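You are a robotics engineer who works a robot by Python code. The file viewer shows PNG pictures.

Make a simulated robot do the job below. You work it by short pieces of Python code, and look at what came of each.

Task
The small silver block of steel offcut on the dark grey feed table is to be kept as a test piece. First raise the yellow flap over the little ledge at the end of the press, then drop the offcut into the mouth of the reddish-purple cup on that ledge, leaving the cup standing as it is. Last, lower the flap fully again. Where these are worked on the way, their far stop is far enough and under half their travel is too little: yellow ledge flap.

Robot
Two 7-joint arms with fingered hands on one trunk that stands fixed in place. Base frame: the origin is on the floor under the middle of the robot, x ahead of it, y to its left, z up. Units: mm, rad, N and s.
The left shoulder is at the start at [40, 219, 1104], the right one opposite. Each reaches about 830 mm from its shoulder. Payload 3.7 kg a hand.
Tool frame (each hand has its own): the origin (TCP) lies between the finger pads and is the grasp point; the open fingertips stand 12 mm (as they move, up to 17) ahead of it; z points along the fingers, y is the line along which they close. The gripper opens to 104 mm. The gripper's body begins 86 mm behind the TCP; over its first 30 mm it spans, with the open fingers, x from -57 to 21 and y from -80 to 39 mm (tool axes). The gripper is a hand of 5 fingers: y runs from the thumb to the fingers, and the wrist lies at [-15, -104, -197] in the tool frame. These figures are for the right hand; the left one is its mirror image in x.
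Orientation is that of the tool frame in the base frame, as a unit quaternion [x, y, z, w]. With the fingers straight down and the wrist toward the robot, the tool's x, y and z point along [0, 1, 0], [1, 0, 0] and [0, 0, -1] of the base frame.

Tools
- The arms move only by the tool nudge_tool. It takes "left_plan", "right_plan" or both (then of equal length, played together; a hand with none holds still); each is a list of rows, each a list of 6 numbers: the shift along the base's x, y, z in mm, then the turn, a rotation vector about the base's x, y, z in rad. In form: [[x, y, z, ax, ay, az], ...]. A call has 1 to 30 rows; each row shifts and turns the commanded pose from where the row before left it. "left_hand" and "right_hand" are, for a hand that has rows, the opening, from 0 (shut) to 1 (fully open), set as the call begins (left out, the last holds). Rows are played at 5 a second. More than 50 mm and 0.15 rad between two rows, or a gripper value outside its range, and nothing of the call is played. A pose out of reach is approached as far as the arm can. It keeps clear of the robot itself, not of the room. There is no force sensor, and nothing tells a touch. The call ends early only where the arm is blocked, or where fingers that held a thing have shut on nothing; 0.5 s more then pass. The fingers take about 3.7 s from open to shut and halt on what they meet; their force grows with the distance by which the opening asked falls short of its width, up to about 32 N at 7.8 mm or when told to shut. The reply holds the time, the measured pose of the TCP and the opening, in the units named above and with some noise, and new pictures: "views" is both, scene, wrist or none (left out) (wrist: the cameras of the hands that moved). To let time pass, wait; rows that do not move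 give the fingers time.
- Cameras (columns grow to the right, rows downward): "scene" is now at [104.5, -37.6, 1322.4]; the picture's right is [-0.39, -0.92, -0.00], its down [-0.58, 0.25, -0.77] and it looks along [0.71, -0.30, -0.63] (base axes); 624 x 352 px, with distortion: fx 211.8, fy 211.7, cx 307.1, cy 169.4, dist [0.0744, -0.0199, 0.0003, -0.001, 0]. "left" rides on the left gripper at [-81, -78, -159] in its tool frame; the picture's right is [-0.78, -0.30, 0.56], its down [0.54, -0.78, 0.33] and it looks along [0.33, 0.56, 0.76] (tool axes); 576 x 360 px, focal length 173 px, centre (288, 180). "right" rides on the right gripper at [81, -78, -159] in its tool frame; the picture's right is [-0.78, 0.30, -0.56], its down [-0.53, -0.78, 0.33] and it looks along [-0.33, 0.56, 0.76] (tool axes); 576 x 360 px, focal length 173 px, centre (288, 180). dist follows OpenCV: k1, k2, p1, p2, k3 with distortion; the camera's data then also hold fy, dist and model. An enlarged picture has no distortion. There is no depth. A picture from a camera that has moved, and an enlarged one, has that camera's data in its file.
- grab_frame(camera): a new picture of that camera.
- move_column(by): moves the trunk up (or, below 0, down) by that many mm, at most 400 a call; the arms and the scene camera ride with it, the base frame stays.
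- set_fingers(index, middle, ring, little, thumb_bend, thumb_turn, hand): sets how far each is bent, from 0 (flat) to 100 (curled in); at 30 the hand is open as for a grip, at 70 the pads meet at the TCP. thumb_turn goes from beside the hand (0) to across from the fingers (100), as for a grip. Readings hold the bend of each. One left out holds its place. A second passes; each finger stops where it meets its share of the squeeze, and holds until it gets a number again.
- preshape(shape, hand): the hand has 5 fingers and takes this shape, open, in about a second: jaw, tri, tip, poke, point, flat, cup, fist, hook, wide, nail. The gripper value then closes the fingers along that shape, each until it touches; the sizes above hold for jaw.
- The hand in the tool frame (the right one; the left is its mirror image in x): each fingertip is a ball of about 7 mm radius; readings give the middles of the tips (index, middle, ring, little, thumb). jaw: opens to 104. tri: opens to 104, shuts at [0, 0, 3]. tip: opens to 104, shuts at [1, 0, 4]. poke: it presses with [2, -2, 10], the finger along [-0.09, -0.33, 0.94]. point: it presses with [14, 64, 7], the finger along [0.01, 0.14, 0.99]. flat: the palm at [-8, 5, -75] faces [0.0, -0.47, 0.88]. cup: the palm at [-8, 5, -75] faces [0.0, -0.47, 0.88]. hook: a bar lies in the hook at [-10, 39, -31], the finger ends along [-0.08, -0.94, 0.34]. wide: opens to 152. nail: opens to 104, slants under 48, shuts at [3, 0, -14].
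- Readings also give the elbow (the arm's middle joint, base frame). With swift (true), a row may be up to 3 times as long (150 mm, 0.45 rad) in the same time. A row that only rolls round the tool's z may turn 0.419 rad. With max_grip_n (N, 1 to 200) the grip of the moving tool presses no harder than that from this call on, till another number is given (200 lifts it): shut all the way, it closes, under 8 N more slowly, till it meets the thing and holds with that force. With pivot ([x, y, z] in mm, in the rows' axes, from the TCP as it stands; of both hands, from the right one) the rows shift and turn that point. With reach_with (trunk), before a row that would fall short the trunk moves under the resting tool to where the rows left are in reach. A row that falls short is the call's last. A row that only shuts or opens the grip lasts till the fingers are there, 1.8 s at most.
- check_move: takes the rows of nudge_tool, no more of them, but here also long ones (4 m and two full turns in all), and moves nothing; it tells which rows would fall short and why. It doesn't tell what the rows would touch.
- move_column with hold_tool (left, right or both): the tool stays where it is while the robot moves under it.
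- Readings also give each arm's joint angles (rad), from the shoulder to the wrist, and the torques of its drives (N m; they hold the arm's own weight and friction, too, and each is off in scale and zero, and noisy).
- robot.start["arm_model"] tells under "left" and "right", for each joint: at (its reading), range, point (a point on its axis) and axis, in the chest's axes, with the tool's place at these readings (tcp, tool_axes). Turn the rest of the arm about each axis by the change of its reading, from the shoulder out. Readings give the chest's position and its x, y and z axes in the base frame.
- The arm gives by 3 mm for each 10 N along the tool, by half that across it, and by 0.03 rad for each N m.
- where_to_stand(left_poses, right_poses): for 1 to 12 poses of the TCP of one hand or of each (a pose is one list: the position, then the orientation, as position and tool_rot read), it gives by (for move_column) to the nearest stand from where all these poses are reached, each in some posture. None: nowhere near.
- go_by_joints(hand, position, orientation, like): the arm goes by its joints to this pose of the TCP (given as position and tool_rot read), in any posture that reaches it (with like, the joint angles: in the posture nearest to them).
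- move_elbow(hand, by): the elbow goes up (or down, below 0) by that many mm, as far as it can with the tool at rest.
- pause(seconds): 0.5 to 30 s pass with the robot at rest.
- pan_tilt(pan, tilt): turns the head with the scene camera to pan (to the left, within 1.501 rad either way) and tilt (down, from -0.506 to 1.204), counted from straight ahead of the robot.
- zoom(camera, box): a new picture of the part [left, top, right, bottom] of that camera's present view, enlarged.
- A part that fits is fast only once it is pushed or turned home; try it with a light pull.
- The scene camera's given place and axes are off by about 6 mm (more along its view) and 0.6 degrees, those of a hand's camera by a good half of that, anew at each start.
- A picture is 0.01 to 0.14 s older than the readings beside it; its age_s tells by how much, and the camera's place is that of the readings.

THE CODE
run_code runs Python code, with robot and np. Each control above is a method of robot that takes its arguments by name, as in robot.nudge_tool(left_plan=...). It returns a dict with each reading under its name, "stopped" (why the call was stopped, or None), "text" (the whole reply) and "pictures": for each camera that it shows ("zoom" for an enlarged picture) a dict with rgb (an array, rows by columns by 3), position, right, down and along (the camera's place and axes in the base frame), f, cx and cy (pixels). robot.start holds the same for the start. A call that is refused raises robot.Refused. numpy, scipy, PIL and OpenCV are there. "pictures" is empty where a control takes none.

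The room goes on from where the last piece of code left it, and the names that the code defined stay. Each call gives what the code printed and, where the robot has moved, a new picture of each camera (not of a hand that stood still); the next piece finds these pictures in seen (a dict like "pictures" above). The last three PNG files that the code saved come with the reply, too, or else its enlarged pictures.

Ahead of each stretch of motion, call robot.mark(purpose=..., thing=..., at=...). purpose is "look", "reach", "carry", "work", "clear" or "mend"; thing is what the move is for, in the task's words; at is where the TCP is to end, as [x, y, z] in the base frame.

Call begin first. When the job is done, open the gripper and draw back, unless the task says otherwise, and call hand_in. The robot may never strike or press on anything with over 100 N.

Request:
begin()

```text
The code runs in /workdir/runs/start0.
t: 0.0
left_position: [470.7, 0.6, 1113.7]
left_tool_rot: [0.706, 0.708, -0.001, -0.001]
left_width: 103.6
left_shape: jaw
left_bend: [30.0, 30.0, 30.0, 30.0, 30.0, 97.0]
left_fingertips: [[-6.2, 57.8, 2.9], [10.9, 59.2, 4.1], [27.5, 60.4, -0.3], [42.9, 57.3, -19.6], [0.4, -59.2, 1.2]]
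left_joint angles: [1.752, 0.229, -1.087, 1.693, 1.133, -1.957, 1.267]
left_joint torques: [14.97, 0.27, 5.47, -2.7, -0.8, 0.08, 0.01]
left_elbow: [345.1, 274.5, 1168.8]
right_position: [425.8, -405.5, 1096.4]
right_tool_rot: [0.706, 0.708, 0.001, -0.001]
right_width: 103.4
right_shape: jaw
right_bend: [30.0, 30.0, 30.0, 30.0, 30.0, 97.0]
right_fingertips: [[6.5, 58.3, 3.4], [-10.8, 59.5, 3.5], [-28.1, 59.8, -0.2], [-43.5, 56.9, -19.4], [0.6, -59.3, 2.4]]
right_joint angles: [0.148, 2.138, 0.058, 1.878, 1.965, -0.981, 0.347]
right_joint torques: [6.49, 10.81, 5.65, -4.15, -0.2, 0.74, 0.09]
right_elbow: [35.7, -487.2, 1278.8]
trunk travel left (down, up): [-342.0, 130.0]
chest position: [0.7, -2.4, 1104.1]
chest axes: [[1.0, 0.0002, -0.0013], [-0.0002, 1.0, 0.0018], [0.0013, -0.0018, 1.0]]
head pan, tilt: [-0.403, 0.684]
at 0 s; pictures: scene, right, left
```

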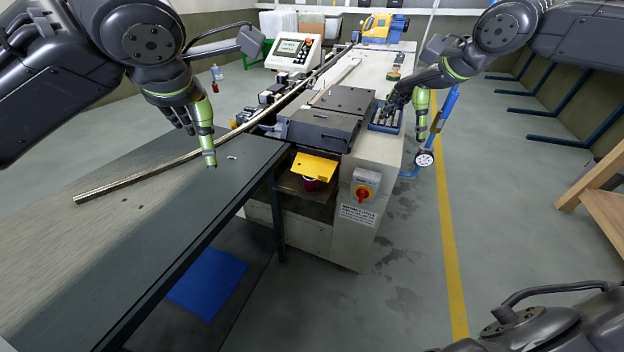

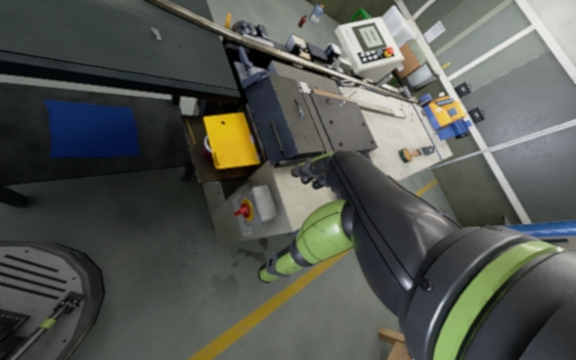

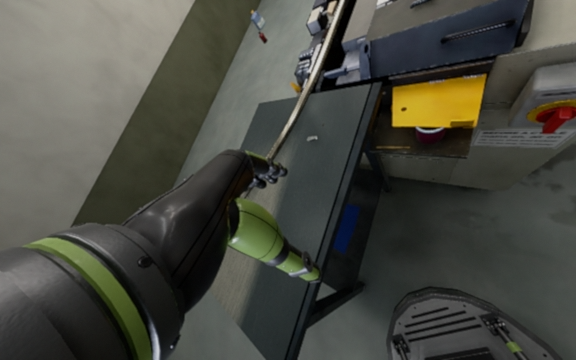

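```python
import numpy as np, json
from PIL import Image
print(robot.start.keys())
print(json.dumps(robot.start['arm_model']))
for k,p in robot.start['pictures'].items():
    print(k,{a:b for a,b in p.items() if a!='rgb'})
z1=robot.zoom(camera='scene',box=[270,135,374,213])
z2=robot.zoom(camera='scene',box=[200,130,304,188])
print({a:b for a,b in z1['pictures']['zoom'].items() if a!='rgb'}, z1['pictures']['zoom']['rgb'].shape)
```

```text
dict_keys(['stopped', 'text', 't', 'left_position', 'left_tool_rot', 'left_width', 'left_shape', 'left_bend', 'left_fingertips', 'left_joint angles', 'left_joint torques', 'left_elbow', 'right_position', 'right_tool_rot', 'right_width', 'right_shape', 'right_bend', 'right_fingertips', 'right_joint angles', 'right_joint torques', 'right_elbow', 'trunk travel left (down, up)', 'chest position', 'chest axes', 'head pan, tilt', 'pictures', 'arm_model'])
{"left": {"at": [1.75144, 0.22829, -1.08717, 1.69245, 1.13185, -1.95669, 1.26659], "range": [[-1.15192, 2.96706], [-0.40143, 2.56563], [-2.56563, 2.56563], [0.03491, 2.51327], [-2.86234, 2.86234], [-2.00713, 2.00713], [-3.00197, 3.00197]], "point": [[38.6, 152.6, 0.4], [38.6, 221.1, 0.2], [129.8, 242.6, 17.0], [344.7, 275.7, 65.9], [363.6, 195.4, 114.7], [362.8, 19.7, 208.2], [396.0, 19.6, 164.3]], "axis": [[0.0, -1.0, 0.0018], [-0.1809, 0.0017, 0.9835], [-0.958, -0.2266, -0.1758], [0.2636, -0.4544, -0.8509], [0.0041, 0.8826, -0.4701], [-0.7612, -0.3021, -0.5739], [-0.6024, 0.0015, 0.7982]], "slides": [false, false, false, false, false, false, false], "tcp": [467.4, 4.3, 11.1], "tool_axes": [[-0.0013, 1.0, -0.0029], [1.0, 0.0013, 0.0008], [0.0008, -0.0029, -1.0]]}, "right": {"at": [0.14748, 2.13733, 0.05794, 1.87745, 1.96489, -0.98018, 0.34802], "range": [[-1.15192, 2.96706], [-0.40143, 2.56563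], [-2.56563, 2.56563], [0.03491, 2.51327], [-2.86234, 2.86234], [-2.00713, 2.00713], [-3.00197, 3.00197]], "point": [[38.6, -148.7, 0.9], [38.6, -217.2, 1.0], [31.0, -297.4, 51.7], [33.0, -483.9, 173.8], [127.2, -473.1, 187.6], [318.0, -416.5, 192.9], [351.1, -416.5, 149.0]], "axis": [[0.0, -1.0, 0.0018], [-0.9889, -0.0003, -0.1483], [-0.0796, -0.8428, 0.5323], [-0.1822, 0.5373, 0.8235], [0.9583, 0.2844, 0.0265], [0.2731, -0.9394, 0.207], [0.6032, -0.0004, -0.7976]], "slides": [false, false, false, false, false, false, false], "tcp": [422.7, -401.7, -4.2], "tool_axes": [[-0.0011, 1.0, -0.0014], [1.0, 0.0011, 0.0017], [0.0017, -0.0014, -1.0]]}}
scene {'position': array([ 104.5,  -37.6, 1322.4]), 'right': array([-0.3915, -0.9202, -0.0011]), 'down': array([-0.5828,  0.2489, -0.7735]), 'along': array([ 0.7121, -0.3022, -0.6337]), 'f': 211.8, 'cx': 307.1, 'cy': 169.4, 'fy': 211.7, 'dist': array([ 0.0744, -0.0199,  0.0003, -0.001 ,  0.    ]), 'model': 'radial', 'age_s': 0.113}
right {'position': array([ 346.6, -324.6, 1256.5]), 'right': array([ 0.2982, -0.7757,  0.5562]), 'down': array([-0.7761, -0.5363, -0.3318]), 'along': array([ 0.5556, -0.3326, -0.762 ]), 'f': 173.1, 'cx': 288.0, 'cy': 180.0, 'age_s': 0.094}
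left {'position': array([ 393.6,  -80.7, 1273.2]), 'right': array([-0.2965, -0.7763, -0.5564]), 'down': array([-0.7778,  0.5343, -0.331 ]), 'along': array([ 0.5542,  0.3346, -0.7622]), 'f': 173.1, 'cx': 288.0, 'cy': 180.0, 'age_s': 0.103}
{'position': array([ 104.5,  -37.6, 1322.4]), 'right': array([-0.3915, -0.9202, -0.0011]), 'down': array([-0.5828,  0.2489, -0.7735]), 'along': array([ 0.7121, -0.3022, -0.6337]), 'f': 953.0, 'cx': 245.6, 'cy': 154.5, 'age_s': 0.113} (350, 624, 3)
at 0 s; pictures: 002_zoom.png, 003_zoom.png
```

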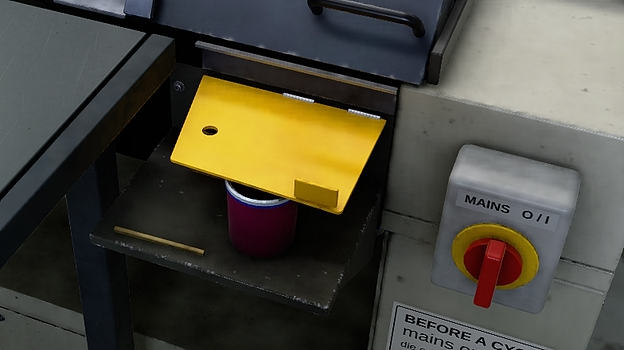

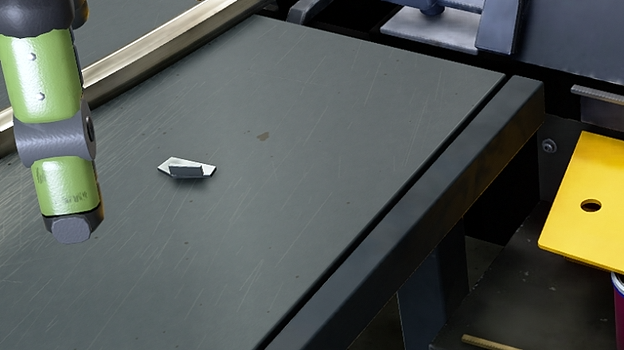

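```python
Z={}
Z['s_flap']=z1['pictures']['zoom'];Z['s_off']=z2['pictures']['zoom']
Z['l_flap']=robot.zoom(camera='left',box=[365,60,525,160])['pictures']['zoom']
Z['r_flap']=robot.zoom(camera='right',box=[160,95,304,185])['pictures']['zoom']
for k in Z: print(k,{a:b for a,b in Z[k].items() if a!='rgb'},Z[k]['rgb'].shape)
```

```text
s_flap {'position': array([ 104.5,  -37.6, 1322.4]), 'right': array([-0.3915, -0.9202, -0.0011]), 'down': array([-0.5828,  0.2489, -0.7735]), 'along': array([ 0.7121, -0.3022, -0.6337]), 'f': 953.0, 'cx': 245.6, 'cy': 154.5, 'age_s': 0.113} (350, 624, 3)
s_off {'position': array([ 104.5,  -37.6, 1322.4]), 'right': array([-0.3915, -0.9202, -0.0011]), 'down': array([-0.5828,  0.2489, -0.7735]), 'along': array([ 0.7121, -0.3022, -0.6337]), 'f': 1281.7, 'cx': 639.2, 'cy': 237.6, 'age_s': 0.113} (350, 624, 3)
l_flap {'position': array([ 393.6,  -80.7, 1273.2]), 'right': array([-0.2965, -0.7763, -0.5564]), 'down': array([-0.7778,  0.5343, -0.331 ]), 'along': array([ 0.5542,  0.3346, -0.7622]), 'f': 623.3, 'cx': -277.2, 'cy': 432.0, 'age_s': 0.103} (360, 576, 3)
r_flap {'position': array([ 346.6, -324.6, 1256.5]), 'right': array([ 0.2982, -0.7757,  0.5562]), 'down': array([-0.7761, -0.5363, -0.3318]), 'along': array([ 0.5556, -0.3326, -0.762 ]), 'f': 692.5, 'cx': 512.0, 'cy': 340.0, 'age_s': 0.094} (360, 576, 3)
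at 0 s; pictures: 004_zoom.png, 005_zoom.png
```

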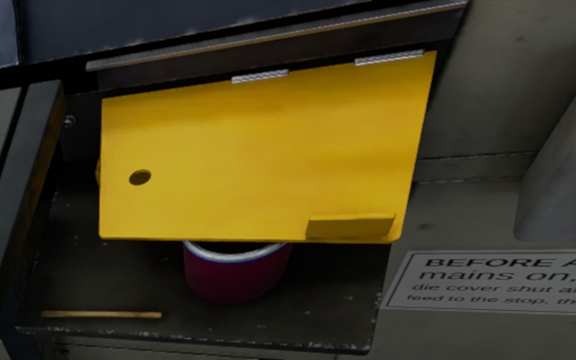

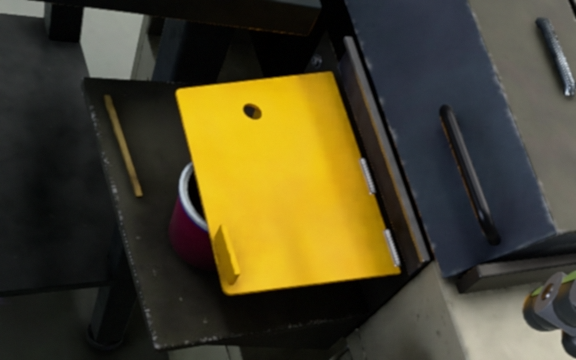

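```python
Z['l_off']=robot.zoom(camera='left',box=[288,124,336,154])['pictures']['zoom']
Z['r_off']=robot.zoom(camera='right',box=[132,19,180,49])['pictures']['zoom']
Z['s_off2']=robot.zoom(camera='scene',box=[210,146,254,170])['pictures']['zoom']
for k in Z: print(k,{a:b for a,b in Z[k].items() if a!='rgb'},Z[k]['rgb'].shape)
```

```text
s_flap {'position': array([ 104.5,  -37.6, 1322.4]), 'right': array([-0.3915, -0.9202, -0.0011]), 'down': array([-0.5828,  0.2489, -0.7735]), 'along': array([ 0.7121, -0.3022, -0.6337]), 'f': 953.0, 'cx': 245.6, 'cy': 154.5, 'age_s': 0.113} (350, 624, 3)
s_off {'position': array([ 104.5,  -37.6, 1322.4]), 'right': array([-0.3915, -0.9202, -0.0011]), 'down': array([-0.5828,  0.2489, -0.7735]), 'along': array([ 0.7121, -0.3022, -0.6337]), 'f': 1281.7, 'cx': 639.2, 'cy': 237.6, 'age_s': 0.113} (350, 624, 3)
l_flap {'position': array([ 393.6,  -80.7, 1273.2]), 'right': array([-0.2965, -0.7763, -0.5564]), 'down': array([-0.7778,  0.5343, -0.331 ]), 'along': array([ 0.5542,  0.3346, -0.7622]), 'f': 623.3, 'cx': -277.2, 'cy': 432.0, 'age_s': 0.103} (360, 576, 3)
r_flap {'position': array([ 346.6, -324.6, 1256.5]), 'right': array([ 0.2982, -0.7757,  0.5562]), 'down': array([-0.7761, -0.5363, -0.3318]), 'along': array([ 0.5556, -0.3326, -0.762 ]), 'f': 692.5, 'cx': 512.0, 'cy': 340.0, 'age_s': 0.094} (360, 576, 3)
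l_off {'position': array([ 393.6,  -80.7, 1273.2]), 'right': array([-0.2965, -0.7763, -0.5564]), 'down': array([-0.7778,  0.5343, -0.331 ]), 'along': array([ 0.5542,  0.3346, -0.7622]), 'f': 2077.5, 'cx': 0.0, 'cy': 672.0, 'age_s': 0.103} (360, 576, 3)
r_off {'position': array([ 346.6, -324.6, 1256.5]), 'right': array([ 0.2982, -0.7757,  0.5562]), 'down': array([-0.7761, -0.5363, -0.3318]), 'along': array([ 0.5556, -0.3326, -0.762 ]), 'f': 2077.5, 'cx': 1872.0, 'cy': 1932.0, 'age_s': 0.094} (360, 576, 3)
s_off2 {'position': array([ 104.5,  -37.6, 1322.4]), 'right': array([-0.3915, -0.9202, -0.0011]), 'down': array([-0.5828,  0.2489, -0.7735]), 'along': array([ 0.7121, -0.3022, -0.6337]), 'f': 3086.6, 'cx': 1393.3, 'cy': 340.4, 'age_s': 0.113} (350, 624, 3)
at 0 s; pictures: 006_zoom.png, 007_zoom.png, 008_zoom.png
```

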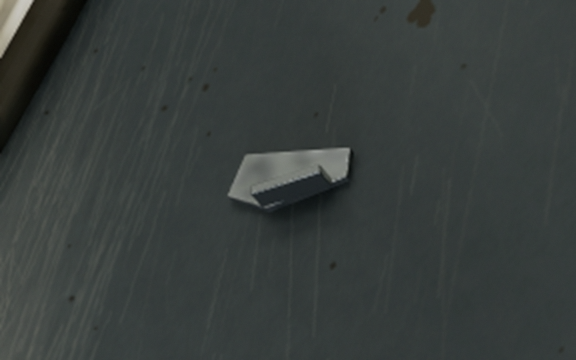

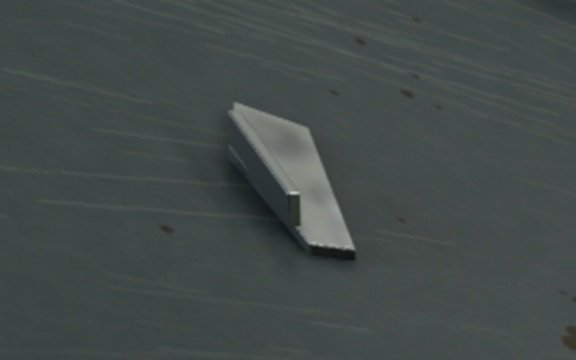

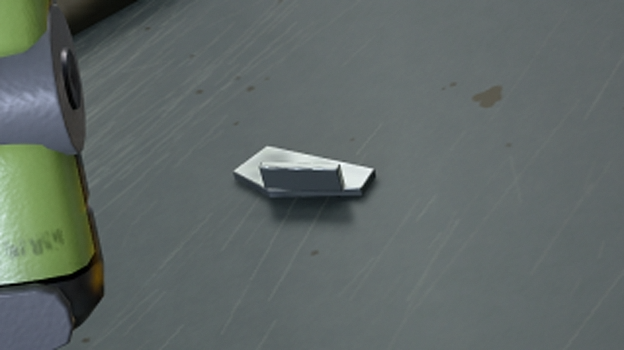

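```python
def ray(p,uv):
    d=p['along']+p['right']*(uv[0]-p['cx'])/p['f']+p['down']*(uv[1]-p['cy'])/p.get('fy',p['f'])
    return np.array(p['position'],float), d/np.linalg.norm(d)
def tri(obs):
    A=np.zeros((3,3));b=np.zeros(3);rs=[]
    for k,uv in obs:
        o,d=ray(Z[k] if isinstance(k,str) else k,uv);M=np.eye(3)-np.outer(d,d);A+=M;b+=M@o;rs.append((o,M))
    x=np.linalg.solve(A,b)
    return x.round(1),[round(float(np.linalg.norm(M@(x-o))),1) for o,M in rs]
def onz(k,uv,z):
    o,d=ray(Z[k] if isinstance(k,str) else k,uv);return (o+d*(z-o[2])/d[2]).round(1)
def proj(k,x):
    p=Z[k] if isinstance(k,str) else k
    v=np.array(x,float)-p['position'];return np.array([p['cx']+p['f']*(v@p['right'])/(v@p['along']),p['cy']+p.get('fy',p['f'])*(v@p['down'])/(v@p['along'])])
P={
'flap BL':[('s_flap',(204,75)),('l_flap',(102,98)),('r_flap',(332,71))],
'flap BR':[('s_flap',(386,120)),('l_flap',(436,51)),('r_flap',(401,273))],
'flap FL':[('s_flap',(170,160)),('l_flap',(99,238)),('r_flap',(176,89))],
'flap FR':[('s_flap',(341,212)),('l_flap',(399,240)),('r_flap',(224,294))],
'hole':[('s_flap',(210,130)),('l_flap',(140,177)),('r_flap',(252,111))],
'tab topL':[('s_flap',(294,180)),('l_flap',(309,219)),('r_flap',(221,225))],
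'tab topR':[('s_flap',(338,191)),('l_flap',(395,215)),('r_flap',(238,275))],
'tab botR':[('s_flap',(336,208)),('l_flap',(388,236)),('r_flap',(232,284))],
'tab botL':[('s_flap',(295,198)),('l_flap',(306,237)),('r_flap',(214,241))],
'stick L':[('s_flap',(115,229)),('l_flap',(42,314)),('r_flap',(107,96))],
'stick R':[('s_flap',(204,252)),('l_flap',(162,316)),('r_flap',(139,195))],
'ledge FL':[('s_flap',(90,235)),('l_flap',(17,328)),('r_flap',(83,79))],
'ledge FR':[('s_flap',(328,309)),('l_flap',(369,349)),('r_flap',(155,347))],
'hinge1 L':[('s_flap',(283,95)),('l_flap',(232,80)),('r_flap',(363,159))],
'hinge1 R':[('s_flap',(314,102)),('l_flap',(288,73)),('r_flap',(374,194))],
'hinge2 L':[('s_flap',(348,111)),('l_flap',(355,62)),('r_flap',(387,230))],
'hinge2 R':[('s_flap',(380,118)),('l_flap',(424,53)),('r_flap',(398,266))],
'strip L':[('s_flap',(196,43)),('l_flap',(87,65)),('r_flap',(348,37))],
'strip R':[('s_flap',(397,90)),('l_flap',(466,2)),('r_flap',(428,261))],
'off A(left tip)':[('s_off2',(234,172)),('l_off',(228,195)),('r_off',(235,102))],
'off B':[('s_off2',(267,146)),('l_off',(246,154)),('r_off',(309,128))],
'off C':[('s_off2',(375,169)),('l_off',(350,148)),('r_off',(355,250))],
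'off D':[('s_off2',(361,189)),('l_off',(347,178)),('r_off',(310,245))],
'lip top R':[('s_off2',(339,168)),('l_off',(321,169)),('r_off',(293,193))],
'lip top L':[('s_off2',(260,165)),('l_off',(252,189)),('r_off',(232,110))],
'rust':[('s_off2',(488,97)),('l_off',(421,12))],
}
X={}
for k,o in P.items():
    X[k],e=tri(o);print(k,X[k],e)
```

```text
flap BL [ 771.  -281.8  833.6] [1.9, 1.2, 0.8]
flap BR [ 649.9 -403.7  831.4] [4.5, 2.4, 2.2]
flap FL [ 667.7 -213.   834.3] [2.4, 1.5, 1.3]
flap FR [ 557.6 -311.6  836.1] [4.0, 1.6, 2.5]
hole [ 690.1 -256.8  835.5] [2.8, 1.4, 1.5]
tab topL [ 589.5 -287.3  850.7] [3.9, 1.9, 2.2]
tab topR [ 565.8 -312.3  850.6] [3.9, 1.9, 2.1]
tab botR [ 565.4 -311.7  834. ] [4.1, 2.8, 2.1]
tab botL [ 588.3 -288.1  832.5] [4.0, 1.4, 2.8]
stick L [ 679.9 -165.3  764.2] [3.5, 1.9, 2.0]
stick R [ 623.2 -224.7  766.2] [4.1, 2.2, 2.3]
ledge FL [ 684.  -144.8  760.1] [4.4, 2.1, 2.8]
ledge FR [ 533.5 -293.4  761. ] [4.2, 1.9, 2.4]
hinge1 L [ 717.3 -336.9  831.8] [3.2, 2.2, 1.3]
hinge1 R [ 696.1 -357.2  831.9] [3.7, 2.1, 1.8]
hinge2 L [ 674.4 -379.4  831.8] [3.8, 2.5, 1.5]
hinge2 R [ 652.2 -398.9  833.3] [4.4, 2.4, 2.2]
strip L [ 780.1 -278.9  863.2] [2.0, 1.4, 0.7]
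strip R [ 650.7 -411.1  859.9] [4.1, 2.6, 2.3]
off A(left tip) [758.5 -15.8 885.6] [2.4, 1.6, 1.7]
off B [766.3 -24.5 885.5] [2.6, 1.6, 1.7]
off C [747.1 -46.9 885.2] [2.4, 1.6, 1.7]
off D [740.4 -42.6 884.9] [2.5, 1.8, 1.7]
lip top R [741.3 -39.1 891.9] [2.2, 1.6, 1.4]
lip top L [749.  -22.3 892.2] [2.4, 1.3, 1.6]
rust [760.6 -76.8 892.1] [0.2, 0.2]
at 0 s; pictures: none, as the robot has not moved
```

```python
Z['s_wide']=robot.zoom(camera='scene',box=[190,70,440,240])['pictures']['zoom']
Z['l_wide']=robot.zoom(camera='left',box=[280,0,576,185])['pictures']['zoom']
Z['r_wide']=robot.zoom(camera='right',box=[100,10,400,250])['pictures']['zoom']
for k in ['s_wide','l_wide','r_wide']: print(k,{a:b for a,b in Z[k].items() if a!='rgb'},Z[k]['rgb'].shape)
```

```text
s_wide {'position': array([ 104.5,  -37.6, 1322.4]), 'right': array([-0.3915, -0.9202, -0.0011]), 'down': array([-0.5828,  0.2489, -0.7735]), 'along': array([ 0.7121, -0.3022, -0.6337]), 'f': 441.3, 'cx': 296.0, 'cy': 204.2, 'age_s': 0.113} (350, 624, 3)
l_wide {'position': array([ 393.6,  -80.7, 1273.2]), 'right': array([-0.2965, -0.7763, -0.5564]), 'down': array([-0.7778,  0.5343, -0.331 ]), 'along': array([ 0.5542,  0.3346, -0.7622]), 'f': 336.9, 'cx': 15.6, 'cy': 350.3, 'age_s': 0.103} (360, 576, 3)
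r_wide {'position': array([ 346.6, -324.6, 1256.5]), 'right': array([ 0.2982, -0.7757,  0.5562]), 'down': array([-0.7761, -0.5363, -0.3318]), 'along': array([ 0.5556, -0.3326, -0.762 ]), 'f': 259.7, 'cx': 345.0, 'cy': 255.0, 'age_s': 0.094} (360, 576, 3)
at 0 s; pictures: 009_zoom.png, 010_zoom.png, 011_zoom.png
```

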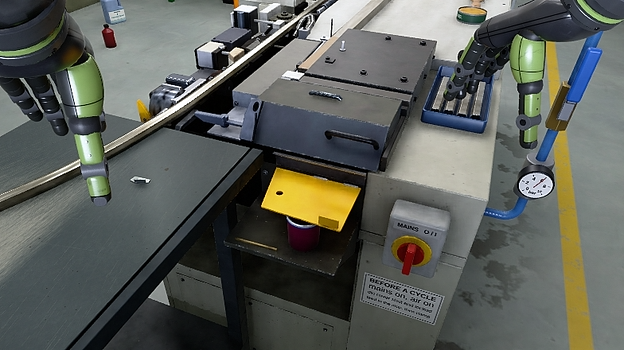

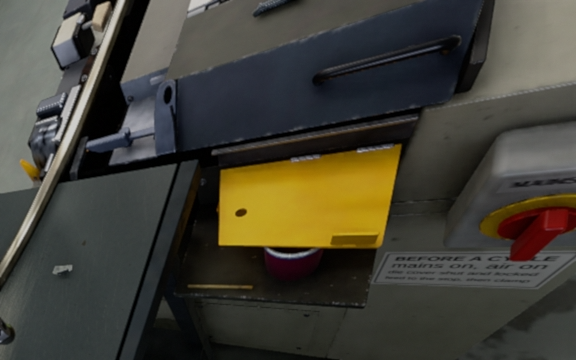

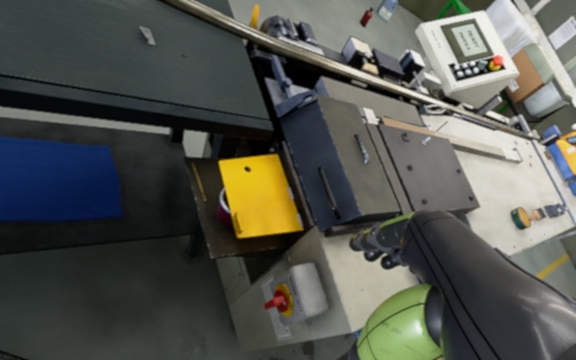

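```python
Z['s_tab']=robot.zoom(camera='scene',box=[292,166,340,196])['pictures']['zoom']
Z['l_tab']=robot.zoom(camera='left',box=[408,105,484,152])['pictures']['zoom']
Z['r_tab']=robot.zoom(camera='right',box=[180,128,252,173])['pictures']['zoom']
for k in ['s_tab','l_tab','r_tab']: print(k,{a:b for a,b in Z[k].items() if a!='rgb'},Z[k]['rgb'].shape)
```

```text
s_tab {'position': array([ 104.5,  -37.6, 1322.4]), 'right': array([-0.3915, -0.9202, -0.0011]), 'down': array([-0.5828,  0.2489, -0.7735]), 'along': array([ 0.7121, -0.3022, -0.6337]), 'f': 2477.3, 'cx': 207.9, 'cy': 39.5, 'age_s': 0.113} (350, 624, 3)
l_tab {'position': array([ 393.6,  -80.7, 1273.2]), 'right': array([-0.2965, -0.7763, -0.5564]), 'down': array([-0.7778,  0.5343, -0.331 ]), 'along': array([ 0.5542,  0.3346, -0.7622]), 'f': 1312.1, 'cx': -909.5, 'cy': 570.3, 'age_s': 0.103} (360, 576, 3)
r_tab {'position': array([ 346.6, -324.6, 1256.5]), 'right': array([ 0.2982, -0.7757,  0.5562]), 'down': array([-0.7761, -0.5363, -0.3318]), 'along': array([ 0.5556, -0.3326, -0.762 ]), 'f': 1385.0, 'cx': 864.0, 'cy': 416.0, 'age_s': 0.094} (360, 576, 3)
at 0 s; pictures: 012_zoom.png, 013_zoom.png, 014_zoom.png
```

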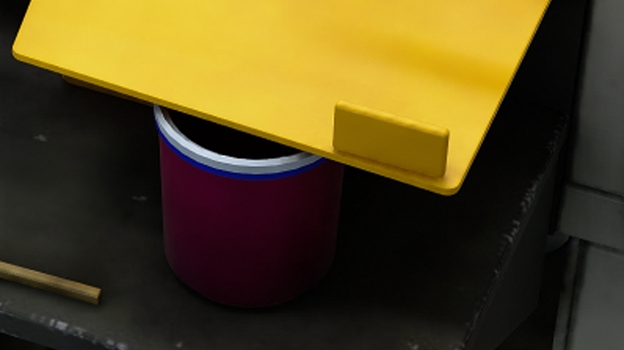

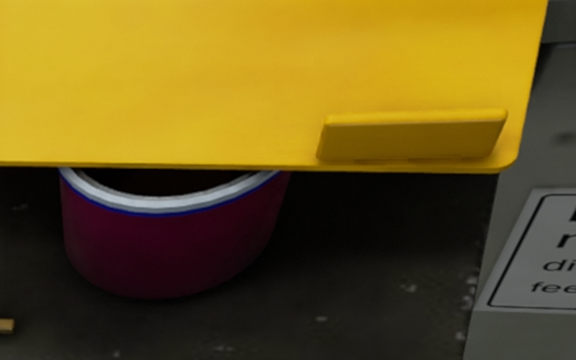

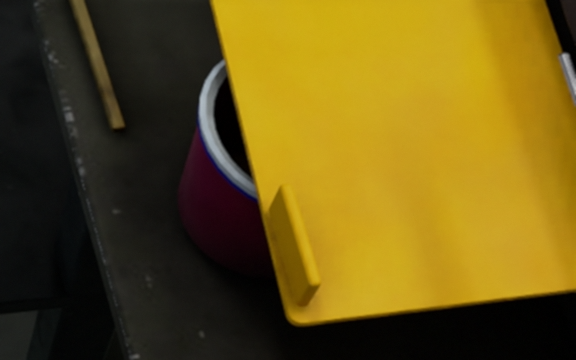

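```python
Z['s_cov']=robot.zoom(camera='scene',box=[265,95,385,165])['pictures']['zoom']
Z['l_cov']=robot.zoom(camera='left',box=[350,0,550,125])['pictures']['zoom']
Z['r_cov']=robot.zoom(camera='right',box=[190,65,358,170])['pictures']['zoom']
for k in ['s_cov','l_cov','r_cov']: print(k,{a:b for a,b in Z[k].items() if a in ('f','cx','cy')},Z[k]['rgb'].shape)
```

```text
s_cov {'f': 1067.9, 'cx': 222.8, 'cy': 372.0} (350, 624, 3)
l_cov {'f': 498.6, 'cx': -178.6, 'cy': 518.4} (360, 576, 3)
r_cov {'f': 593.6, 'cx': 336.0, 'cy': 394.3} (360, 576, 3)
at 0 s; pictures: 015_zoom.png, 016_zoom.png, 017_zoom.png
```

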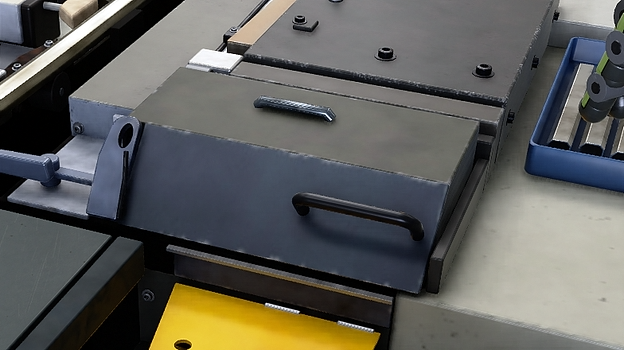

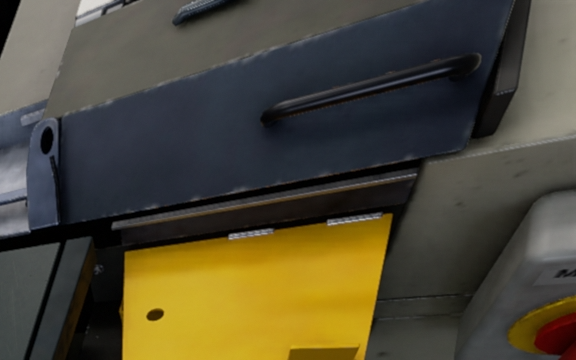

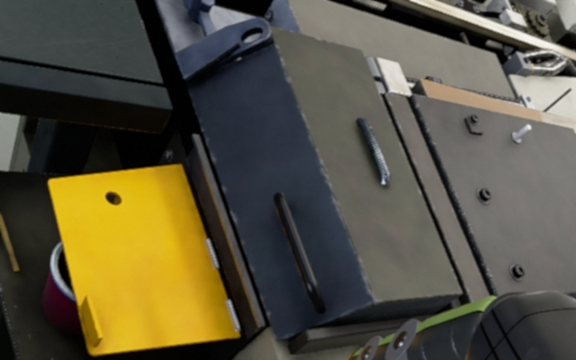

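```python
Z['r_sw']=robot.zoom(camera='right',box=[195,150,339,240])['pictures']['zoom']
Z['s_lh']=robot.zoom(camera='scene',box=[130,90,270,175])['pictures']['zoom']
Z['s_rh']=robot.zoom(camera='scene',box=[350,60,490,150])['pictures']['zoom']
for k in ['r_sw','s_lh','s_rh']: print(k,{a:b for a,b in Z[k].items() if a in ('f','cx','cy')},Z[k]['rgb'].shape)
from scipy.spatial.transform import Rotation as Rot
S=robot.start
for h,k in (('left','s_lh'),('right','s_rh')):
    Rm=Rot.from_quat(S[h+'_tool_rot']).as_matrix()
    for t in S[h+'_fingertips']:
        w=np.array(S[h+'_position'])+Rm@np.array(t)
        print(h,w.round(1),proj(k,w).round(1))
```

```text
r_sw {'f': 692.5, 'cx': 372.0, 'cy': 120.0} (360, 576, 3)
s_lh {'f': 882.7, 'cx': 742.3, 'cy': 326.9} (350, 624, 3)
s_rh {'f': 836.3, 'cx': -118.4, 'cy': 423.8} (350, 624, 3)
left [ 528.5   -5.4 1110.6] [337.9 171. ]
left [ 529.9   11.7 1109.4] [300.6 178.9]
left [ 531.    28.3 1113.8] [259.8 176.6]
left [ 527.9   43.7 1133.1] [207.8 148.6]
left [4.1150e+02 8.0000e-01 1.1127e+03] [338.9 308.4]
right [ 484.1 -398.8 1093. ] [174.9 210.7]
right [ 485.3 -416.1 1092.9] [195.7 205.5]
right [ 485.7 -433.4 1096.5] [218.6 195.3]
right [ 482.8 -448.9 1115.7] [249.1 164.1]
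right [ 366.5 -405.1 1094. ] [327.4 296.2]
at 0 s; pictures: 018_zoom.png, 019_zoom.png, 020_zoom.png
```

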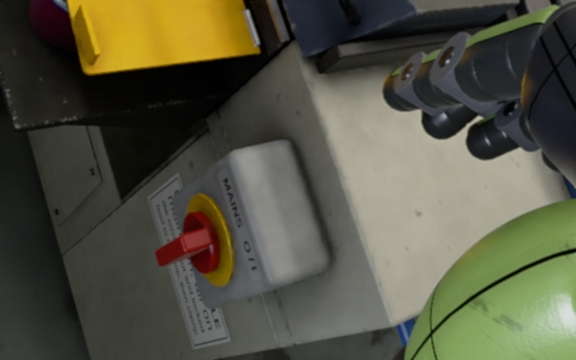

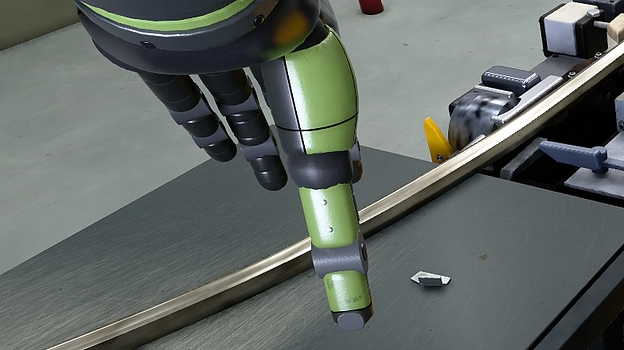

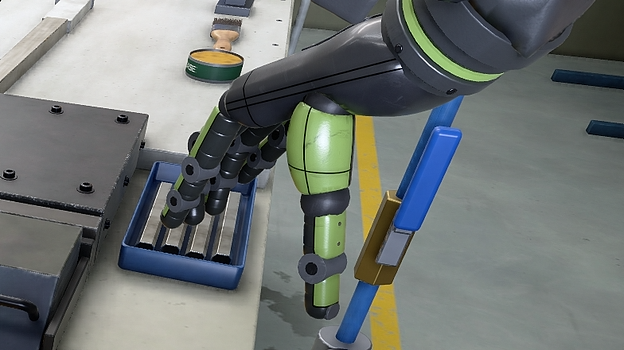

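```python
from scipy.optimize import least_squares
P.update({
'cover hole':[('s_cov',(126,135)),('l_cov',(47,140)),('r_cov',(252,36))],
'handle L base':[('s_cov',(303,211)),('l_cov',(268,122)),('r_cov',(283,209))],
'handle R base':[('s_cov',(417,236)),('l_cov',(458,75)),('r_cov',(320,306))],
'cover BR':[('s_cov',(420,294)),('l_cov',(465,150)),('r_cov',(278,339))],
'table corner':[('s_cov',(143,242)),('l_cov',(92,237)),('r_cov',(172,111))],
'bolt':[('s_cov',(147,295)),('l_cov',(98,269)),('r_cov',(168,155))],
'cover TR':[('s_cov',(450,184)),('r_cov',(374,303))],
'cover TRback':[('s_cov',(480,121)),('r_cov',(462,293))],
'sw tip':[('s_flap',(482,305)),('r_sw',(160,258))],
'body corner':[('s_cov',(397,291)),('l_cov',(425,160)),('r_sw',(296,42))],
})
P['tab topL']=[('s_tab',(337,103)),('l_tab',(326,117)),('r_tab',(284,186))]
P['tab topR']=[('s_tab',(449,132)),('l_tab',(506,112)),('r_tab',(316,286))]
P['tab botR']=[('s_tab',(443,177)),('l_tab',(491,156)),('r_tab',(302,305))]
P['tab botL']=[('s_tab',(334,147)),('l_tab',(318,159)),('r_tab',(269,211))]
camof=lambda k:{'s':0,'l':1,'r':2}[k[0]]
known=[]
for h,k,obs in (('left','s_lh',{2:(272,176),3:(221,149),4:(350,312)}),('right','s_rh',{0:(171,217),1:(194,214),2:(215,204),3:(247,173),4:(322,303)})):
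    Rm=Rot.from_quat(S[h+'_tool_rot']).as_matrix()
    for i,uv in obs.items():
        known.append((k,uv,np.array(S[h+'_position'])+Rm@np.array(S[h+'_fingertips'][i])))
def corr(p,c):
    B=np.array([p['right'],p['down'],p['along']]).T
    B2=B@Rot.from_rotvec(c[3:]).as_matrix()
    q=dict(p);q['position']=p['position']+B@c[:3];q['right'],q['down'],q['along']=B2.T
    return q
names=list(P)
x0=np.concatenate([np.zeros(18)]+[tri(P[n])[0] for n in names])
def res(x):
    C=x[:18].reshape(3,6);r=[]
    ZZ={k:corr(Z[k],C[camof(k)]) for k in Z}
    for i,n in enumerate(names):
        for k,uv in P[n]:
            r+=list((proj(ZZ[k],x[18+3*i:21+3*i])-uv)/(Z[k]['f']/190*0.35))
    for k,uv,w in known: r+=list((proj(ZZ[k],w)-uv)/4)
    r+=list(C[0]/[4,4,7,.007,.007,.007])+list(C[1]/[2.2,2.2,4,.004,.004,.004])+list(C[2]/[2.2,2.2,4,.004,.004,.004])
    return np.array(r)
sol=least_squares(res,x0,loss='soft_l1',x_scale='jac')
CC=sol.x[:18].reshape(3,6);print(CC.round(4),sol.cost)
ZC={k:corr(Z[k],CC[camof(k)]) for k in Z}
nv=np.array([-1,1,0])/2**.5;uv_=np.array([-1,-1,0])/2**.5
for i,n in enumerate(names): X[n]=sol.x[18+3*i:21+3*i]
H0=X['hinge2 L'].copy()
for n in names:
    d=X[n]-H0
    print(n,X[n].round(1),'u,n:',round(d@uv_,1),round(d@nv,1),tri([(ZC[k],uv) for k,uv in P[n]])[1])
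for k,uv,w in known: print((proj(ZC[k],w)-uv).round(1))
```

```text
[[-1.9419e+00 -1.6614e+00 -8.2674e+00 -1.7000e-03  3.8000e-03 -1.0300e-02]
 [-1.4671e+00 -3.6200e-01  1.1810e+00  1.2000e-03 -2.3000e-03  3.0000e-04]
 [-1.4025e+00 -1.8620e+00  1.3359e+00  4.0000e-03 -3.9000e-03  2.3000e-03]] 18.77840723981319
flap BL [ 768.3 -278.6  838.2] u,n: -136.9 0.4 [0.7, 0.5, 0.4]
flap BR [ 648.  -400.2  836.2] u,n: 34.2 -0.5 [0.6, 0.2, 0.4]
flap FL [ 667.1 -210.6  837. ] u,n: -113.4 120.0 [0.4, 0.3, 0.4]
flap FR [ 557.5 -309.4  838.9] u,n: 33.9 127.6 [0.2, 0.7, 0.8]
hole [ 688.8 -254.2  838.9] u,n: -97.9 73.8 [0.1, 0.2, 0.2]
tab topL [ 589.2 -285.7  854.7] u,n: -5.2 122.0 [0.3, 1.0, 1.0]
tab topR [ 565.3 -310.   854.4] u,n: 28.9 121.7 [0.2, 0.5, 0.6]
tab botR [ 564.3 -309.3  838.1] u,n: 29.0 122.9 [0.3, 0.6, 0.5]
tab botL [ 587.9 -285.   837.9] u,n: -4.7 123.4 [0.5, 0.2, 0.6]
stick L [ 679.4 -163.1  766.5] u,n: -155.7 144.8 [0.2, 0.2, 0.3]
stick R [ 622.8 -222.7  768.6] u,n: -73.5 142.8 [0.3, 0.4, 0.3]
ledge FL [ 684.1 -142.7  761.1] u,n: -173.4 156.0 [0.8, 0.5, 0.5]
ledge FR [ 533.5 -291.3  763.8] u,n: 38.1 157.4 [0.6, 0.4, 0.4]
hinge1 L [ 714.4 -333.5  837.1] u,n: -59.9 -0.4 [0.5, 0.4, 0.5]
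hinge1 R [ 694.  -353.9  836.2] u,n: -31.1 -0.4 [0.5, 0.3, 0.3]
hinge2 L [ 671.8 -375.6  837.4] u,n: 0.0 0.0 [0.5, 0.4, 0.4]
hinge2 R [ 650.2 -395.4  838. ] u,n: 29.2 1.3 [0.6, 0.2, 0.4]
strip L [ 777.  -275.7  867.9] u,n: -145.0 -3.7 [0.5, 0.5, 0.2]
strip R [ 648.6 -407.2  864.1] u,n: 38.7 -5.9 [0.7, 1.2, 0.8]
off A(left tip) [759.2 -13.1 886.4] u,n: -318.2 194.6 [0.1, 0.0, 0.1]
off B [766.9 -21.8 886.2] u,n: -317.5 182.9 [0.1, 0.2, 0.1]
off C [747.7 -44.3 886. ] u,n: -288.0 180.6 [0.2, 0.3, 0.1]
off D [741.2 -40.  885.6] u,n: -286.4 188.3 [0.2, 0.4, 0.2]
lip top R [741.8 -36.5 892.9] u,n: -289.3 190.3 [0.1, 0.2, 0.2]
lip top L [749.5 -19.8 893.1] u,n: -306.6 196.7 [0.2, 0.3, 0.1]
rust [771.1 -75.1 884.2] u,n: -282.8 142.3 [0.2, 0.2]
cover hole [ 850.3 -269.   930.3] u,n: -201.6 -50.8 [0.6, 0.4, 0.8]
handle L base [ 729.4 -367.9  906.4] u,n: -46.2 -35.3 [1.1, 0.5, 0.6]
handle R base [ 666.5 -432.   905.7] u,n: 43.6 -36.1 [0.9, 0.2, 1.0]
cover BR [ 636.2 -420.6  875.7] u,n: 57.0 -6.6 [1.2, 0.7, 1.7]
table corner [ 766.9 -252.1  882.1] u,n: -154.6 20.1 [0.7, 0.4, 0.8]
bolt [ 789.1 -262.   816.2] u,n: -163.3 -2.6 [0.7, 0.6, 0.5]
cover TR [ 675.6 -461.6  937.6] u,n: 58.1 -63.5 [0.0, 0.0]
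cover TRback [ 754.6 -539.5  937.9] u,n: 57.3 -174.5 [0.3, 0.3]
sw tip [ 511.5 -425.6  732.7] u,n: 148.6 78.0 [0.0, 0.0]
body corner [ 649.8 -412.   869.7] u,n: 41.2 -10.2 [1.3, 0.2, 1.2]
[-1.6  0.3]
[-0.9 -0.4]
[-0.4 -4.5]
[1.1 1.5]
[-1.3 -0.5]
[ 0.2 -0.4]
[-1.5  0.4]
[-1.8  2. ]
at 0 s; pictures: none, as the robot has not moved
```

```python
rim={'s_tab':[(165,112),(180,130),(205,147),(235,157),(265,158),(295,155)],'l_tab':[(78,170),(100,184),(130,194),(170,196),(210,189),(245,174)],'r_tab':[(222,82),(214,105),(217,130),(228,153),(248,175)]}
def onzf(p,uv,z):
    o,d=ray(p,uv);return o+d*(z-o[2])/d[2]
def f(x): return [np.linalg.norm(onzf(ZC[k],uv,x[2])[:2]-x[:2])-x[3] for k in rim for uv in rim[k]]
s=least_squares(f,[620,-275,820,22]);print('cup inner',s.x.round(1),np.round(s.fun,1))
def un(p): d=np.array(p)-H0; return np.array([d@uv_,d@nv,p[2]]).round(1)
print(un(s.x[:3]))
for uv in [(300,350),(420,225),(543,82)]: print('table edge',un(onzf(ZC['s_off'],uv,882)))
for uv in [(90,110),(160,70),(255,14)]: print('bar foot',un(onzf(ZC['s_off'],uv,884)),onzf(ZC['s_off'],uv,884).round())
print('spot',tri([(ZC['s_off2'],(314,253)),(ZC['l_off'],(333,265)),(ZC['r_off'],(166,229))]))
print('spot',tri([(ZC['s_off2'],(250,88)),(ZC['l_off'],(205,88)),(ZC['r_off'],(407,94))]))
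print('spot',tri([(ZC['s_off2'],(200,91)),(ZC['l_off'],(164,107)),(ZC['r_off'],(360,41))]))
print('sw box', un(tri([(ZC['s_flap'],(452,182)),(ZC['r_sw'],(230,152))])[0]),un(tri([(ZC['s_flap'],(463,147)),(ZC['r_sw'],(288,142))])[0]))
AM=robot.start['arm_model']
def fk(h,q,chest=None,full=False):
    m=AM[h];T=np.eye(4);pts=[]
    for i in range(7):
        a=np.array(m['axis'][i]);a/=np.linalg.norm(a);p=np.array(m['point'][i])
        pts.append((T@np.r_[p,1])[:3])
        Rm=Rot.from_rotvec(a*(q[i]-m['at'][i])).as_matrix();Ti=np.eye(4);Ti[:3,:3]=Rm;Ti[:3,3]=p-Rm@p;T=T@Ti
    c=np.array(S['chest position']) if chest is None else np.array(chest);CA=np.array(S['chest axes']).T
    pos=c+CA@(T@np.r_[m['tcp'],1])[:3];Rm=CA@T[:3,:3]@np.array(m['tool_axes']).T
    if full: return pos,Rm,[c+CA@p for p in pts]
    return pos,Rm
for h in ('left','right'):
    print(fk(h,S[h+'_joint angles'],full=True),S[h+'_position'])
```

```text
cup inner [ 628.5 -277.9  828.9   29.4] [ 0.3 -0.3 -0.1  0.2 -0.3  0.3 -0.  -0.2  0.   0.  -0.  -0.4 -0.2  0.2
  0.2  0.2  0.1]
[-38.5  99.7 828.9]
table edge [-160.6  286.8  882. ]
table edge [-155.1  177.6  882. ]
table edge [-155.5   18.7  882. ]
bar foot [-397.6  159.5  884. ] [840.  18. 884.]
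bar foot [-387.7  105.1  884. ] [872. -27. 884.]
bar foot [-374.2   20.7  884. ] [922. -96. 884.]
spot (array([722.6, -26.4, 883.9]), [0.1, 0.1, 0.2])
spot (array([796.4, -20.9, 884.3]), [0.3, 0.3, 0.2])
spot (array([799.5,  -9.3, 884.8]), [0.1, 0.1, 0.1])
sw box [101.   43.1 824.6] [101.1  -5.4 823.7]
(array([ 467.91971522,    2.20887059, 1114.79536117]), array([[-1.67064023e-03,  1.00000035e+00, -7.60777340e-04],
       [ 1.00000452e+00,  1.66502713e-03, -1.25215041e-03],
       [-1.25010092e-03, -7.59453766e-04, -1.00000592e+00]]), [array([  39.27  ,  150.207 , 1104.7245]), array([  39.25608295,  218.70736001, 1104.64779996]), array([ 130.44921416,  240.26119624, 1121.41627555]), array([ 345.35483218,  273.47402399, 1170.21552629]), array([ 364.30917771,  193.10085303, 1218.87421676]), array([ 363.62196536,   17.24584321, 1312.08406351]), array([ 396.75341752,   17.23031111, 1268.13205435])]) [470.7, 0.6, 1113.7]
(array([ 423.20819737, -403.9555435 , 1098.75196479]), array([[-2.33763617e-03,  1.00000018e+00, -1.24354215e-04],
       [ 9.99999896e-01,  2.33278286e-03, -1.09967862e-03],
       [-1.09777436e-03, -1.25742588e-04, -1.00000428e+00]]), [array([  39.33091, -151.0939 , 1104.68216]), array([  39.34475212, -219.59408   , 1104.65885999]), array([  31.79246606, -299.85259596, 1155.2736503 ]), array([  33.90649053, -486.49082339, 1277.16115563]), array([ 128.11430591, -475.64988302, 1290.87583438]), array([ 318.88654306, -418.94354307, 1296.03884635]), array([ 351.90634418, -418.88954756, 1252.07838378])]) [425.8, -405.5, 1096.4]
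at 0 s; pictures: none, as the robot has not moved
```

```python
up=np.array([0,0,1.])
def Rtool(yaw,pitch,roll=0):
    # pitch: tool z below horizontal (90 = straight down); yaw: heading of the hand
    a,p=np.radians([yaw,pitch]);f=np.array([np.cos(a),np.sin(a),0])
    z=f*np.cos(p)-up*np.sin(p);y=f*np.sin(p)+up*np.cos(p);x=np.cross(y,z)
    return np.array([x,y,z]).T@Rot.from_rotvec([0,np.radians(roll),0]).as_matrix()
def W(u,n,z): 
    p=H0+u*uv_+n*nv;p=p.copy();p[2]=z;return p
def rows_from(poses):
    return [list(map(float,np.r_[b[0]-a[0],Rot.from_matrix(b[1]@a[1].T).as_rotvec()])) for a,b in zip(poses[:-1],poses[1:])]
cmd={h:(np.array(S[h+'_position']),Rot.from_quat(S[h+'_tool_rot']).as_matrix()) for h in ('left','right')}
HZ=836.
def F(th,r,s,u=16):
    t=np.radians(th);return W(u,r*np.cos(t)-s*np.sin(t),HZ+r*np.sin(t)+s*np.cos(t))
q=np.array(S['left_joint angles']);
for e in (0.035,0.2,0.3,0.4,0.5,0.6,0.8):
    q[3]=e;_,_,pts=fk('left',q,full=True);print(e,np.linalg.norm(pts[5]-pts[1]).round(1))
ps=[cmd['right'],(W(16,170,850),Rtool(-45,35)),(W(16,110,840),Rtool(-45,35))]+[(F(t,112,6),Rtool(-45,35+t*0.58)) for t in (15,30,45,60,75,90,97)]
print(robot.check_move(right_plan=rows_from(ps))['text'])
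lip=(X['lip top L']+X['lip top R'])/2;print(lip)
for p in (90,78,74,72,70,66):
    Rm=Rtool(-24.6,p);tcp=lip+np.array([0,0,-2])+Rm@np.array([3,0,12])
    print(p,robot.check_move(left_plan=rows_from([cmd['left'],(tcp+[0,0,40],Rm),(tcp,Rm)]))['text'])
for p in (65,60,55,50,45):
    Rm=Rtool(-40,p);tcp=np.array([628.5,-278,848])+Rm@np.array([3,0,12])
    print('cup',p,robot.check_move(left_plan=rows_from([cmd['left'],(tcp+[0,0,40],Rm),(tcp,Rm)]))['text'])
```

```text
0.035 610.5
0.2 610.9
0.3 609.1
0.4 605.8
0.5 600.9
0.6 594.6
0.8 577.5
right hand would fall short: row 1, 2, 3, 4, 5, 9 (row 1: joint 1, 2 at its end (1 is at the shoulder); short by 72.0 mm and 0.297 rad; another posture of the arm reaches the last pose; with reach_with the robot looks for a place from which the rows are in reach)
right fingertips at the last pose, as now bent (base frame): [[718.0, -436.0, 944.0], [707.0, -449.0, 943.0], [695.0, -461.0, 947.0], [683.0, -471.0, 966.0], [631.0, -358.0, 947.0]]
[745.65082177 -28.14083683 893.01709855]
90 left hand would fall short: row 1, 2 (row 1: the arm is stretched; short by 41.0 mm and 0.052 rad; no clear posture reaches the last pose from here; with reach_with the robot looks for a place from which the rows are in reach)
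left fingertips at the last pose, as now bent (base frame): [[795.0, -54.0, 877.0], [804.0, -39.0, 876.0], [812.0, -24.0, 880.0], [815.0, -9.0, 899.0], [692.0, 0.0, 877.0]]
78 every row is in reach
left fingertips at the last pose, as now bent (base frame): [[797.0, -55.0, 889.0], [805.0, -40.0, 888.0], [813.0, -25.0, 892.0], [813.0, -8.0, 910.0], [696.0, -2.0, 866.0]]
74 every row is in reach
left fingertips at the last pose, as now bent (base frame): [[797.0, -55.0, 893.0], [805.0, -40.0, 893.0], [812.0, -25.0, 897.0], [811.0, -8.0, 914.0], [697.0, -2.0, 862.0]]
72 every row is in reach
left fingertips at the last pose, as now bent (base frame): [[797.0, -55.0, 895.0], [805.0, -40.0, 895.0], [812.0, -24.0, 899.0], [811.0, -7.0, 916.0], [698.0, -3.0, 860.0]]
70 every row is in reach
left fingertips at the last pose, as now bent (base frame): [[797.0, -55.0, 897.0], [805.0, -40.0, 897.0], [812.0, -24.0, 901.0], [810.0, -7.0, 918.0], [699.0, -3.0, 858.0]]
66 every row is in reach
left fingertips at the last pose, as now bent (base frame): [[796.0, -55.0, 902.0], [805.0, -40.0, 901.0], [811.0, -24.0, 905.0], [808.0, -6.0, 921.0], [702.0, -4.0, 855.0]]
cup 65 left hand would fall short: row 1, 2 (row 1: joint 2 at its end (1 is at the shoulder); short by 5.0 mm and 0.017 rad; the last pose is in reach with the trunk moved by -100.0 mm; with reach_with the robot looks for a place from which the rows are in reach)
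left fingertips at the last pose, as now bent (base frame): [[670.0, -317.0, 860.0], [682.0, -305.0, 859.0], [692.0, -292.0, 863.0], [694.0, -273.0, 879.0], [592.0, -244.0, 811.0]]
cup 60 left hand would fall short: row 2 (row 2: the arm would meet the robot's body; short by 12.0 mm and 0.0 rad; the last pose is in reach with the trunk moved by -50.0 mm; with reach_with the robot looks for a place from which the rows are in reach)
left fingertips at the last pose, as now bent (base frame): [[669.0, -317.0, 865.0], [681.0, -304.0, 864.0], [691.0, -291.0, 868.0], [691.0, -271.0, 883.0], [595.0, -246.0, 807.0]]
cup 55 every row is in reach
left fingertips at the last pose, as now bent (base frame): [[668.0, -315.0, 870.0], [680.0, -303.0, 869.0], [690.0, -289.0, 873.0], [689.0, -269.0, 887.0], [598.0, -249.0, 803.0]]
cup 50 every row is in reach
left fingertips at the last pose, as now bent (base frame): [[666.0, -314.0, 874.0], [678.0, -302.0, 874.0], [688.0, -288.0, 878.0], [686.0, -267.0, 891.0], [601.0, -252.0, 800.0]]
cup 45 every row is in reach
left fingertips at the last pose, as now bent (base frame): [[664.0, -313.0, 879.0], [676.0, -301.0, 879.0], [686.0, -286.0, 883.0], [683.0, -265.0, 894.0], [605.0, -254.0, 797.0]]
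at 0 s; pictures: scene
```

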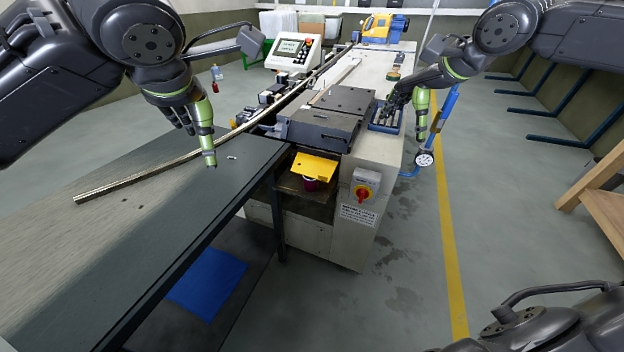

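```python
def ik(h,pos,Rm,q0,chest=None,w=0.3):
    lo,hi=np.array(AM[h]['range']).T
    def f(q):
        p,Rq=fk(h,q,chest);return np.r_[p-pos,300*Rot.from_matrix(Rq@Rm.T).as_rotvec(),w*(q-q0)]
    s=least_squares(f,np.clip(q0,lo+1e-3,hi-1e-3),bounds=(lo,hi),max_nfev=60)
    return s.x,np.linalg.norm(s.fun[:6]),min((s.x-lo).min(),(hi-s.x).min())
rng=np.random.default_rng(0)
for dz in (0,-70):
  ch=np.array(S['chest position'])+[0,0,dz]
  for yaw in (-45,):
    print('dz',dz,'yaw',yaw)
    lo,hi=np.array(AM['right']['range']).T
    out=[]
    for i in range(24):
        q,e,m=ik('right',W(16,165,850),Rtool(yaw,38),rng.uniform(lo,hi),ch)
        if e<1: out.append((q,m,fk('right',q,ch,True)[2][3]))
    for q,m,el in sorted(out,key=lambda a:a[2][2]): print(q.round(2),round(m,2),el.round())
```

```text
dz 0 yaw -45
[ 0.14 -0.13 -0.19  1.79 -1.4  -1.02  1.1 ] 0.27 [ 104. -175.  797.]
[ 0.28  0.23 -0.54  1.79  2.    1.41 -1.91] 0.6 [ 142. -281.  810.]
[ 0.12 -0.4   0.04  1.79  1.55  0.72 -2.07] 0.0 [ 95. -96. 817.]
[ 0.12 -0.4   0.04  1.79  1.55  0.72 -2.07] 0.0 [ 95. -96. 817.]
[ 0.12 -0.4   0.04  1.79  1.55  0.72 -2.07] 0.0 [ 95. -96. 817.]
[ 0.12 -0.4   0.04  1.79 -1.59 -0.72  1.07] 0.0 [ 95. -96. 817.]
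[ 0.12 -0.4   0.04  1.79 -1.59 -0.72  1.07] 0.0 [ 95. -96. 817.]
[ 0.59  0.52 -1.02  1.79 -0.81 -1.77  1.47] 0.23 [ 205. -362.  874.]
[ 0.73  0.58 -1.22  1.79  2.47  1.88 -1.56] 0.13 [ 229. -378.  905.]
[ 1.02  0.62 -1.59  1.79 -0.4  -2.01  1.82] 0.0 [ 269. -388.  963.]
[ 1.63  0.36 -2.43  1.79 -2.74  2.01 -0.61] 0.0 [ 341. -319. 1107.]
[ 1.63  0.36 -2.43  1.79 -2.74  2.01 -0.61] 0.0 [ 341. -319. 1107.]
dz -70 yaw -45
[ 0.29  0.05 -0.36  1.93  1.97  1.29 -2.22] 0.45 [ 149. -227.  736.]
[ 0.21 -0.36 -0.05  1.93 -1.38 -0.87  0.78] 0.05 [ 121. -108.  748.]
[ 0.21 -0.4  -0.01  1.93 -1.4  -0.82  0.77] 0.0 [120. -95. 753.]
[ 0.21 -0.4  -0.01  1.93 -1.4  -0.82  0.77] 0.0 [120. -95. 753.]
[ 0.21 -0.4  -0.01  1.93 -1.4  -0.82  0.77] 0.0 [120. -95. 753.]
[ 0.48  0.37 -0.68  1.93 -0.94 -1.64  1.12] 0.37 [ 192. -321.  775.]
[ 0.49  0.38 -0.7   1.93 -0.93 -1.66  1.13] 0.35 [ 194. -325.  778.]
[ 0.57  0.46 -0.82  1.93 -0.85 -1.75  1.2 ] 0.26 [ 208. -347.  797.]
[ 0.7   0.54 -0.98  1.93 -0.73 -1.85  1.31] 0.15 [ 227. -370.  827.]
[ 0.97  0.64 -1.33  1.93 -0.48 -2.01  1.54] 0.0 [ 261. -395.  889.]
[ 0.97  0.64 -1.33  1.93 -0.48 -2.01  1.54] 0.0 [ 261. -395.  889.]
[ 1.82  0.39 -2.42  1.93  0.48 -2.01  2.47] 0.0 [ 331. -329. 1095.]
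[ 1.88  0.33 -2.51  1.93 -2.56  1.96 -0.58] 0.05 [ 334. -310. 1113.]
at 0 s; pictures: none, as the robot has not moved
```

```python
for yaw in (10,0,-15,-30,-45):
  for p0 in (35,45,55):
    ps=[cmd['right'],(W(16,110,840)-Rtool(yaw,10)[:,2]*60,Rtool(yaw,p0)),(W(16,110,840),Rtool(yaw,p0))]+[(F(t,112,6),Rtool(yaw+(-45-yaw)*t/90,p0+t*(82-p0)/90)) for t in (15,30,45,60,75,90,97)]
    print(yaw,p0,robot.check_move(right_plan=rows_from(ps))['text'].split('\n')[0][:170])
```

```text
10 35 every row is in reach
10 45 every row is in reach
10 55 right hand would fall short: row 9 (row 9: joint 1, 2 at its end (1 is at the shoulder); short by 4.0 mm and 0.035 rad; another posture of the arm reaches the last pose; 
0 35 every row is in reach
0 45 every row is in reach
0 55 right hand would fall short: row 9 (row 9: joint 1, 2 at its end (1 is at the shoulder); short by 4.0 mm and 0.017 rad; another posture of the arm reaches the last pose; 
-15 35 right hand would fall short: row 1, 2, 3, 9 (row 1: joint 1, 2 at its end (1 is at the shoulder); short by 30.0 mm and 0.105 rad; another posture of the arm reaches the l
-15 45 right hand would fall short: row 1, 2 (row 1: joint 1, 2 at its end (1 is at the shoulder); short by 12.0 mm and 0.035 rad; another posture of the arm reaches the last po
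-15 55 every row is in reach
-30 35 right hand would fall short: row 1, 2, 3, 4 (row 1: joint 1, 2 at its end (1 is at the shoulder); short by 50.0 mm and 0.192 rad; another posture of the arm reaches the l
-30 45 right hand would fall short: row 1, 2, 3 (row 1: joint 1, 2 at its end (1 is at the shoulder); short by 34.0 mm and 0.105 rad; another posture of the arm reaches the last
-30 55 right hand would fall short: row 1, 2 (row 1: joint 1, 2 at its end (1 is at the shoulder); short by 17.0 mm and 0.052 rad; another posture of the arm reaches the last po
-45 35 right hand would fall short: row 1, 2, 3, 4 (row 1: joint 1, 2 at its end (1 is at the shoulder); short by 72.0 mm and 0.297 rad; another posture of the arm reaches the l
-45 45 right hand would fall short: row 1, 2, 3, 4 (row 1: joint 1, 2 at its end (1 is at the shoulder); short by 58.0 mm and 0.209 rad; another posture of the arm reaches the l
-45 55 right hand would fall short: row 1, 2, 3 (row 1: joint 1, 2 at its end (1 is at the shoulder); short by 44.0 mm and 0.14 rad; another posture of the arm reaches the last
at 0 s; pictures: scene
```

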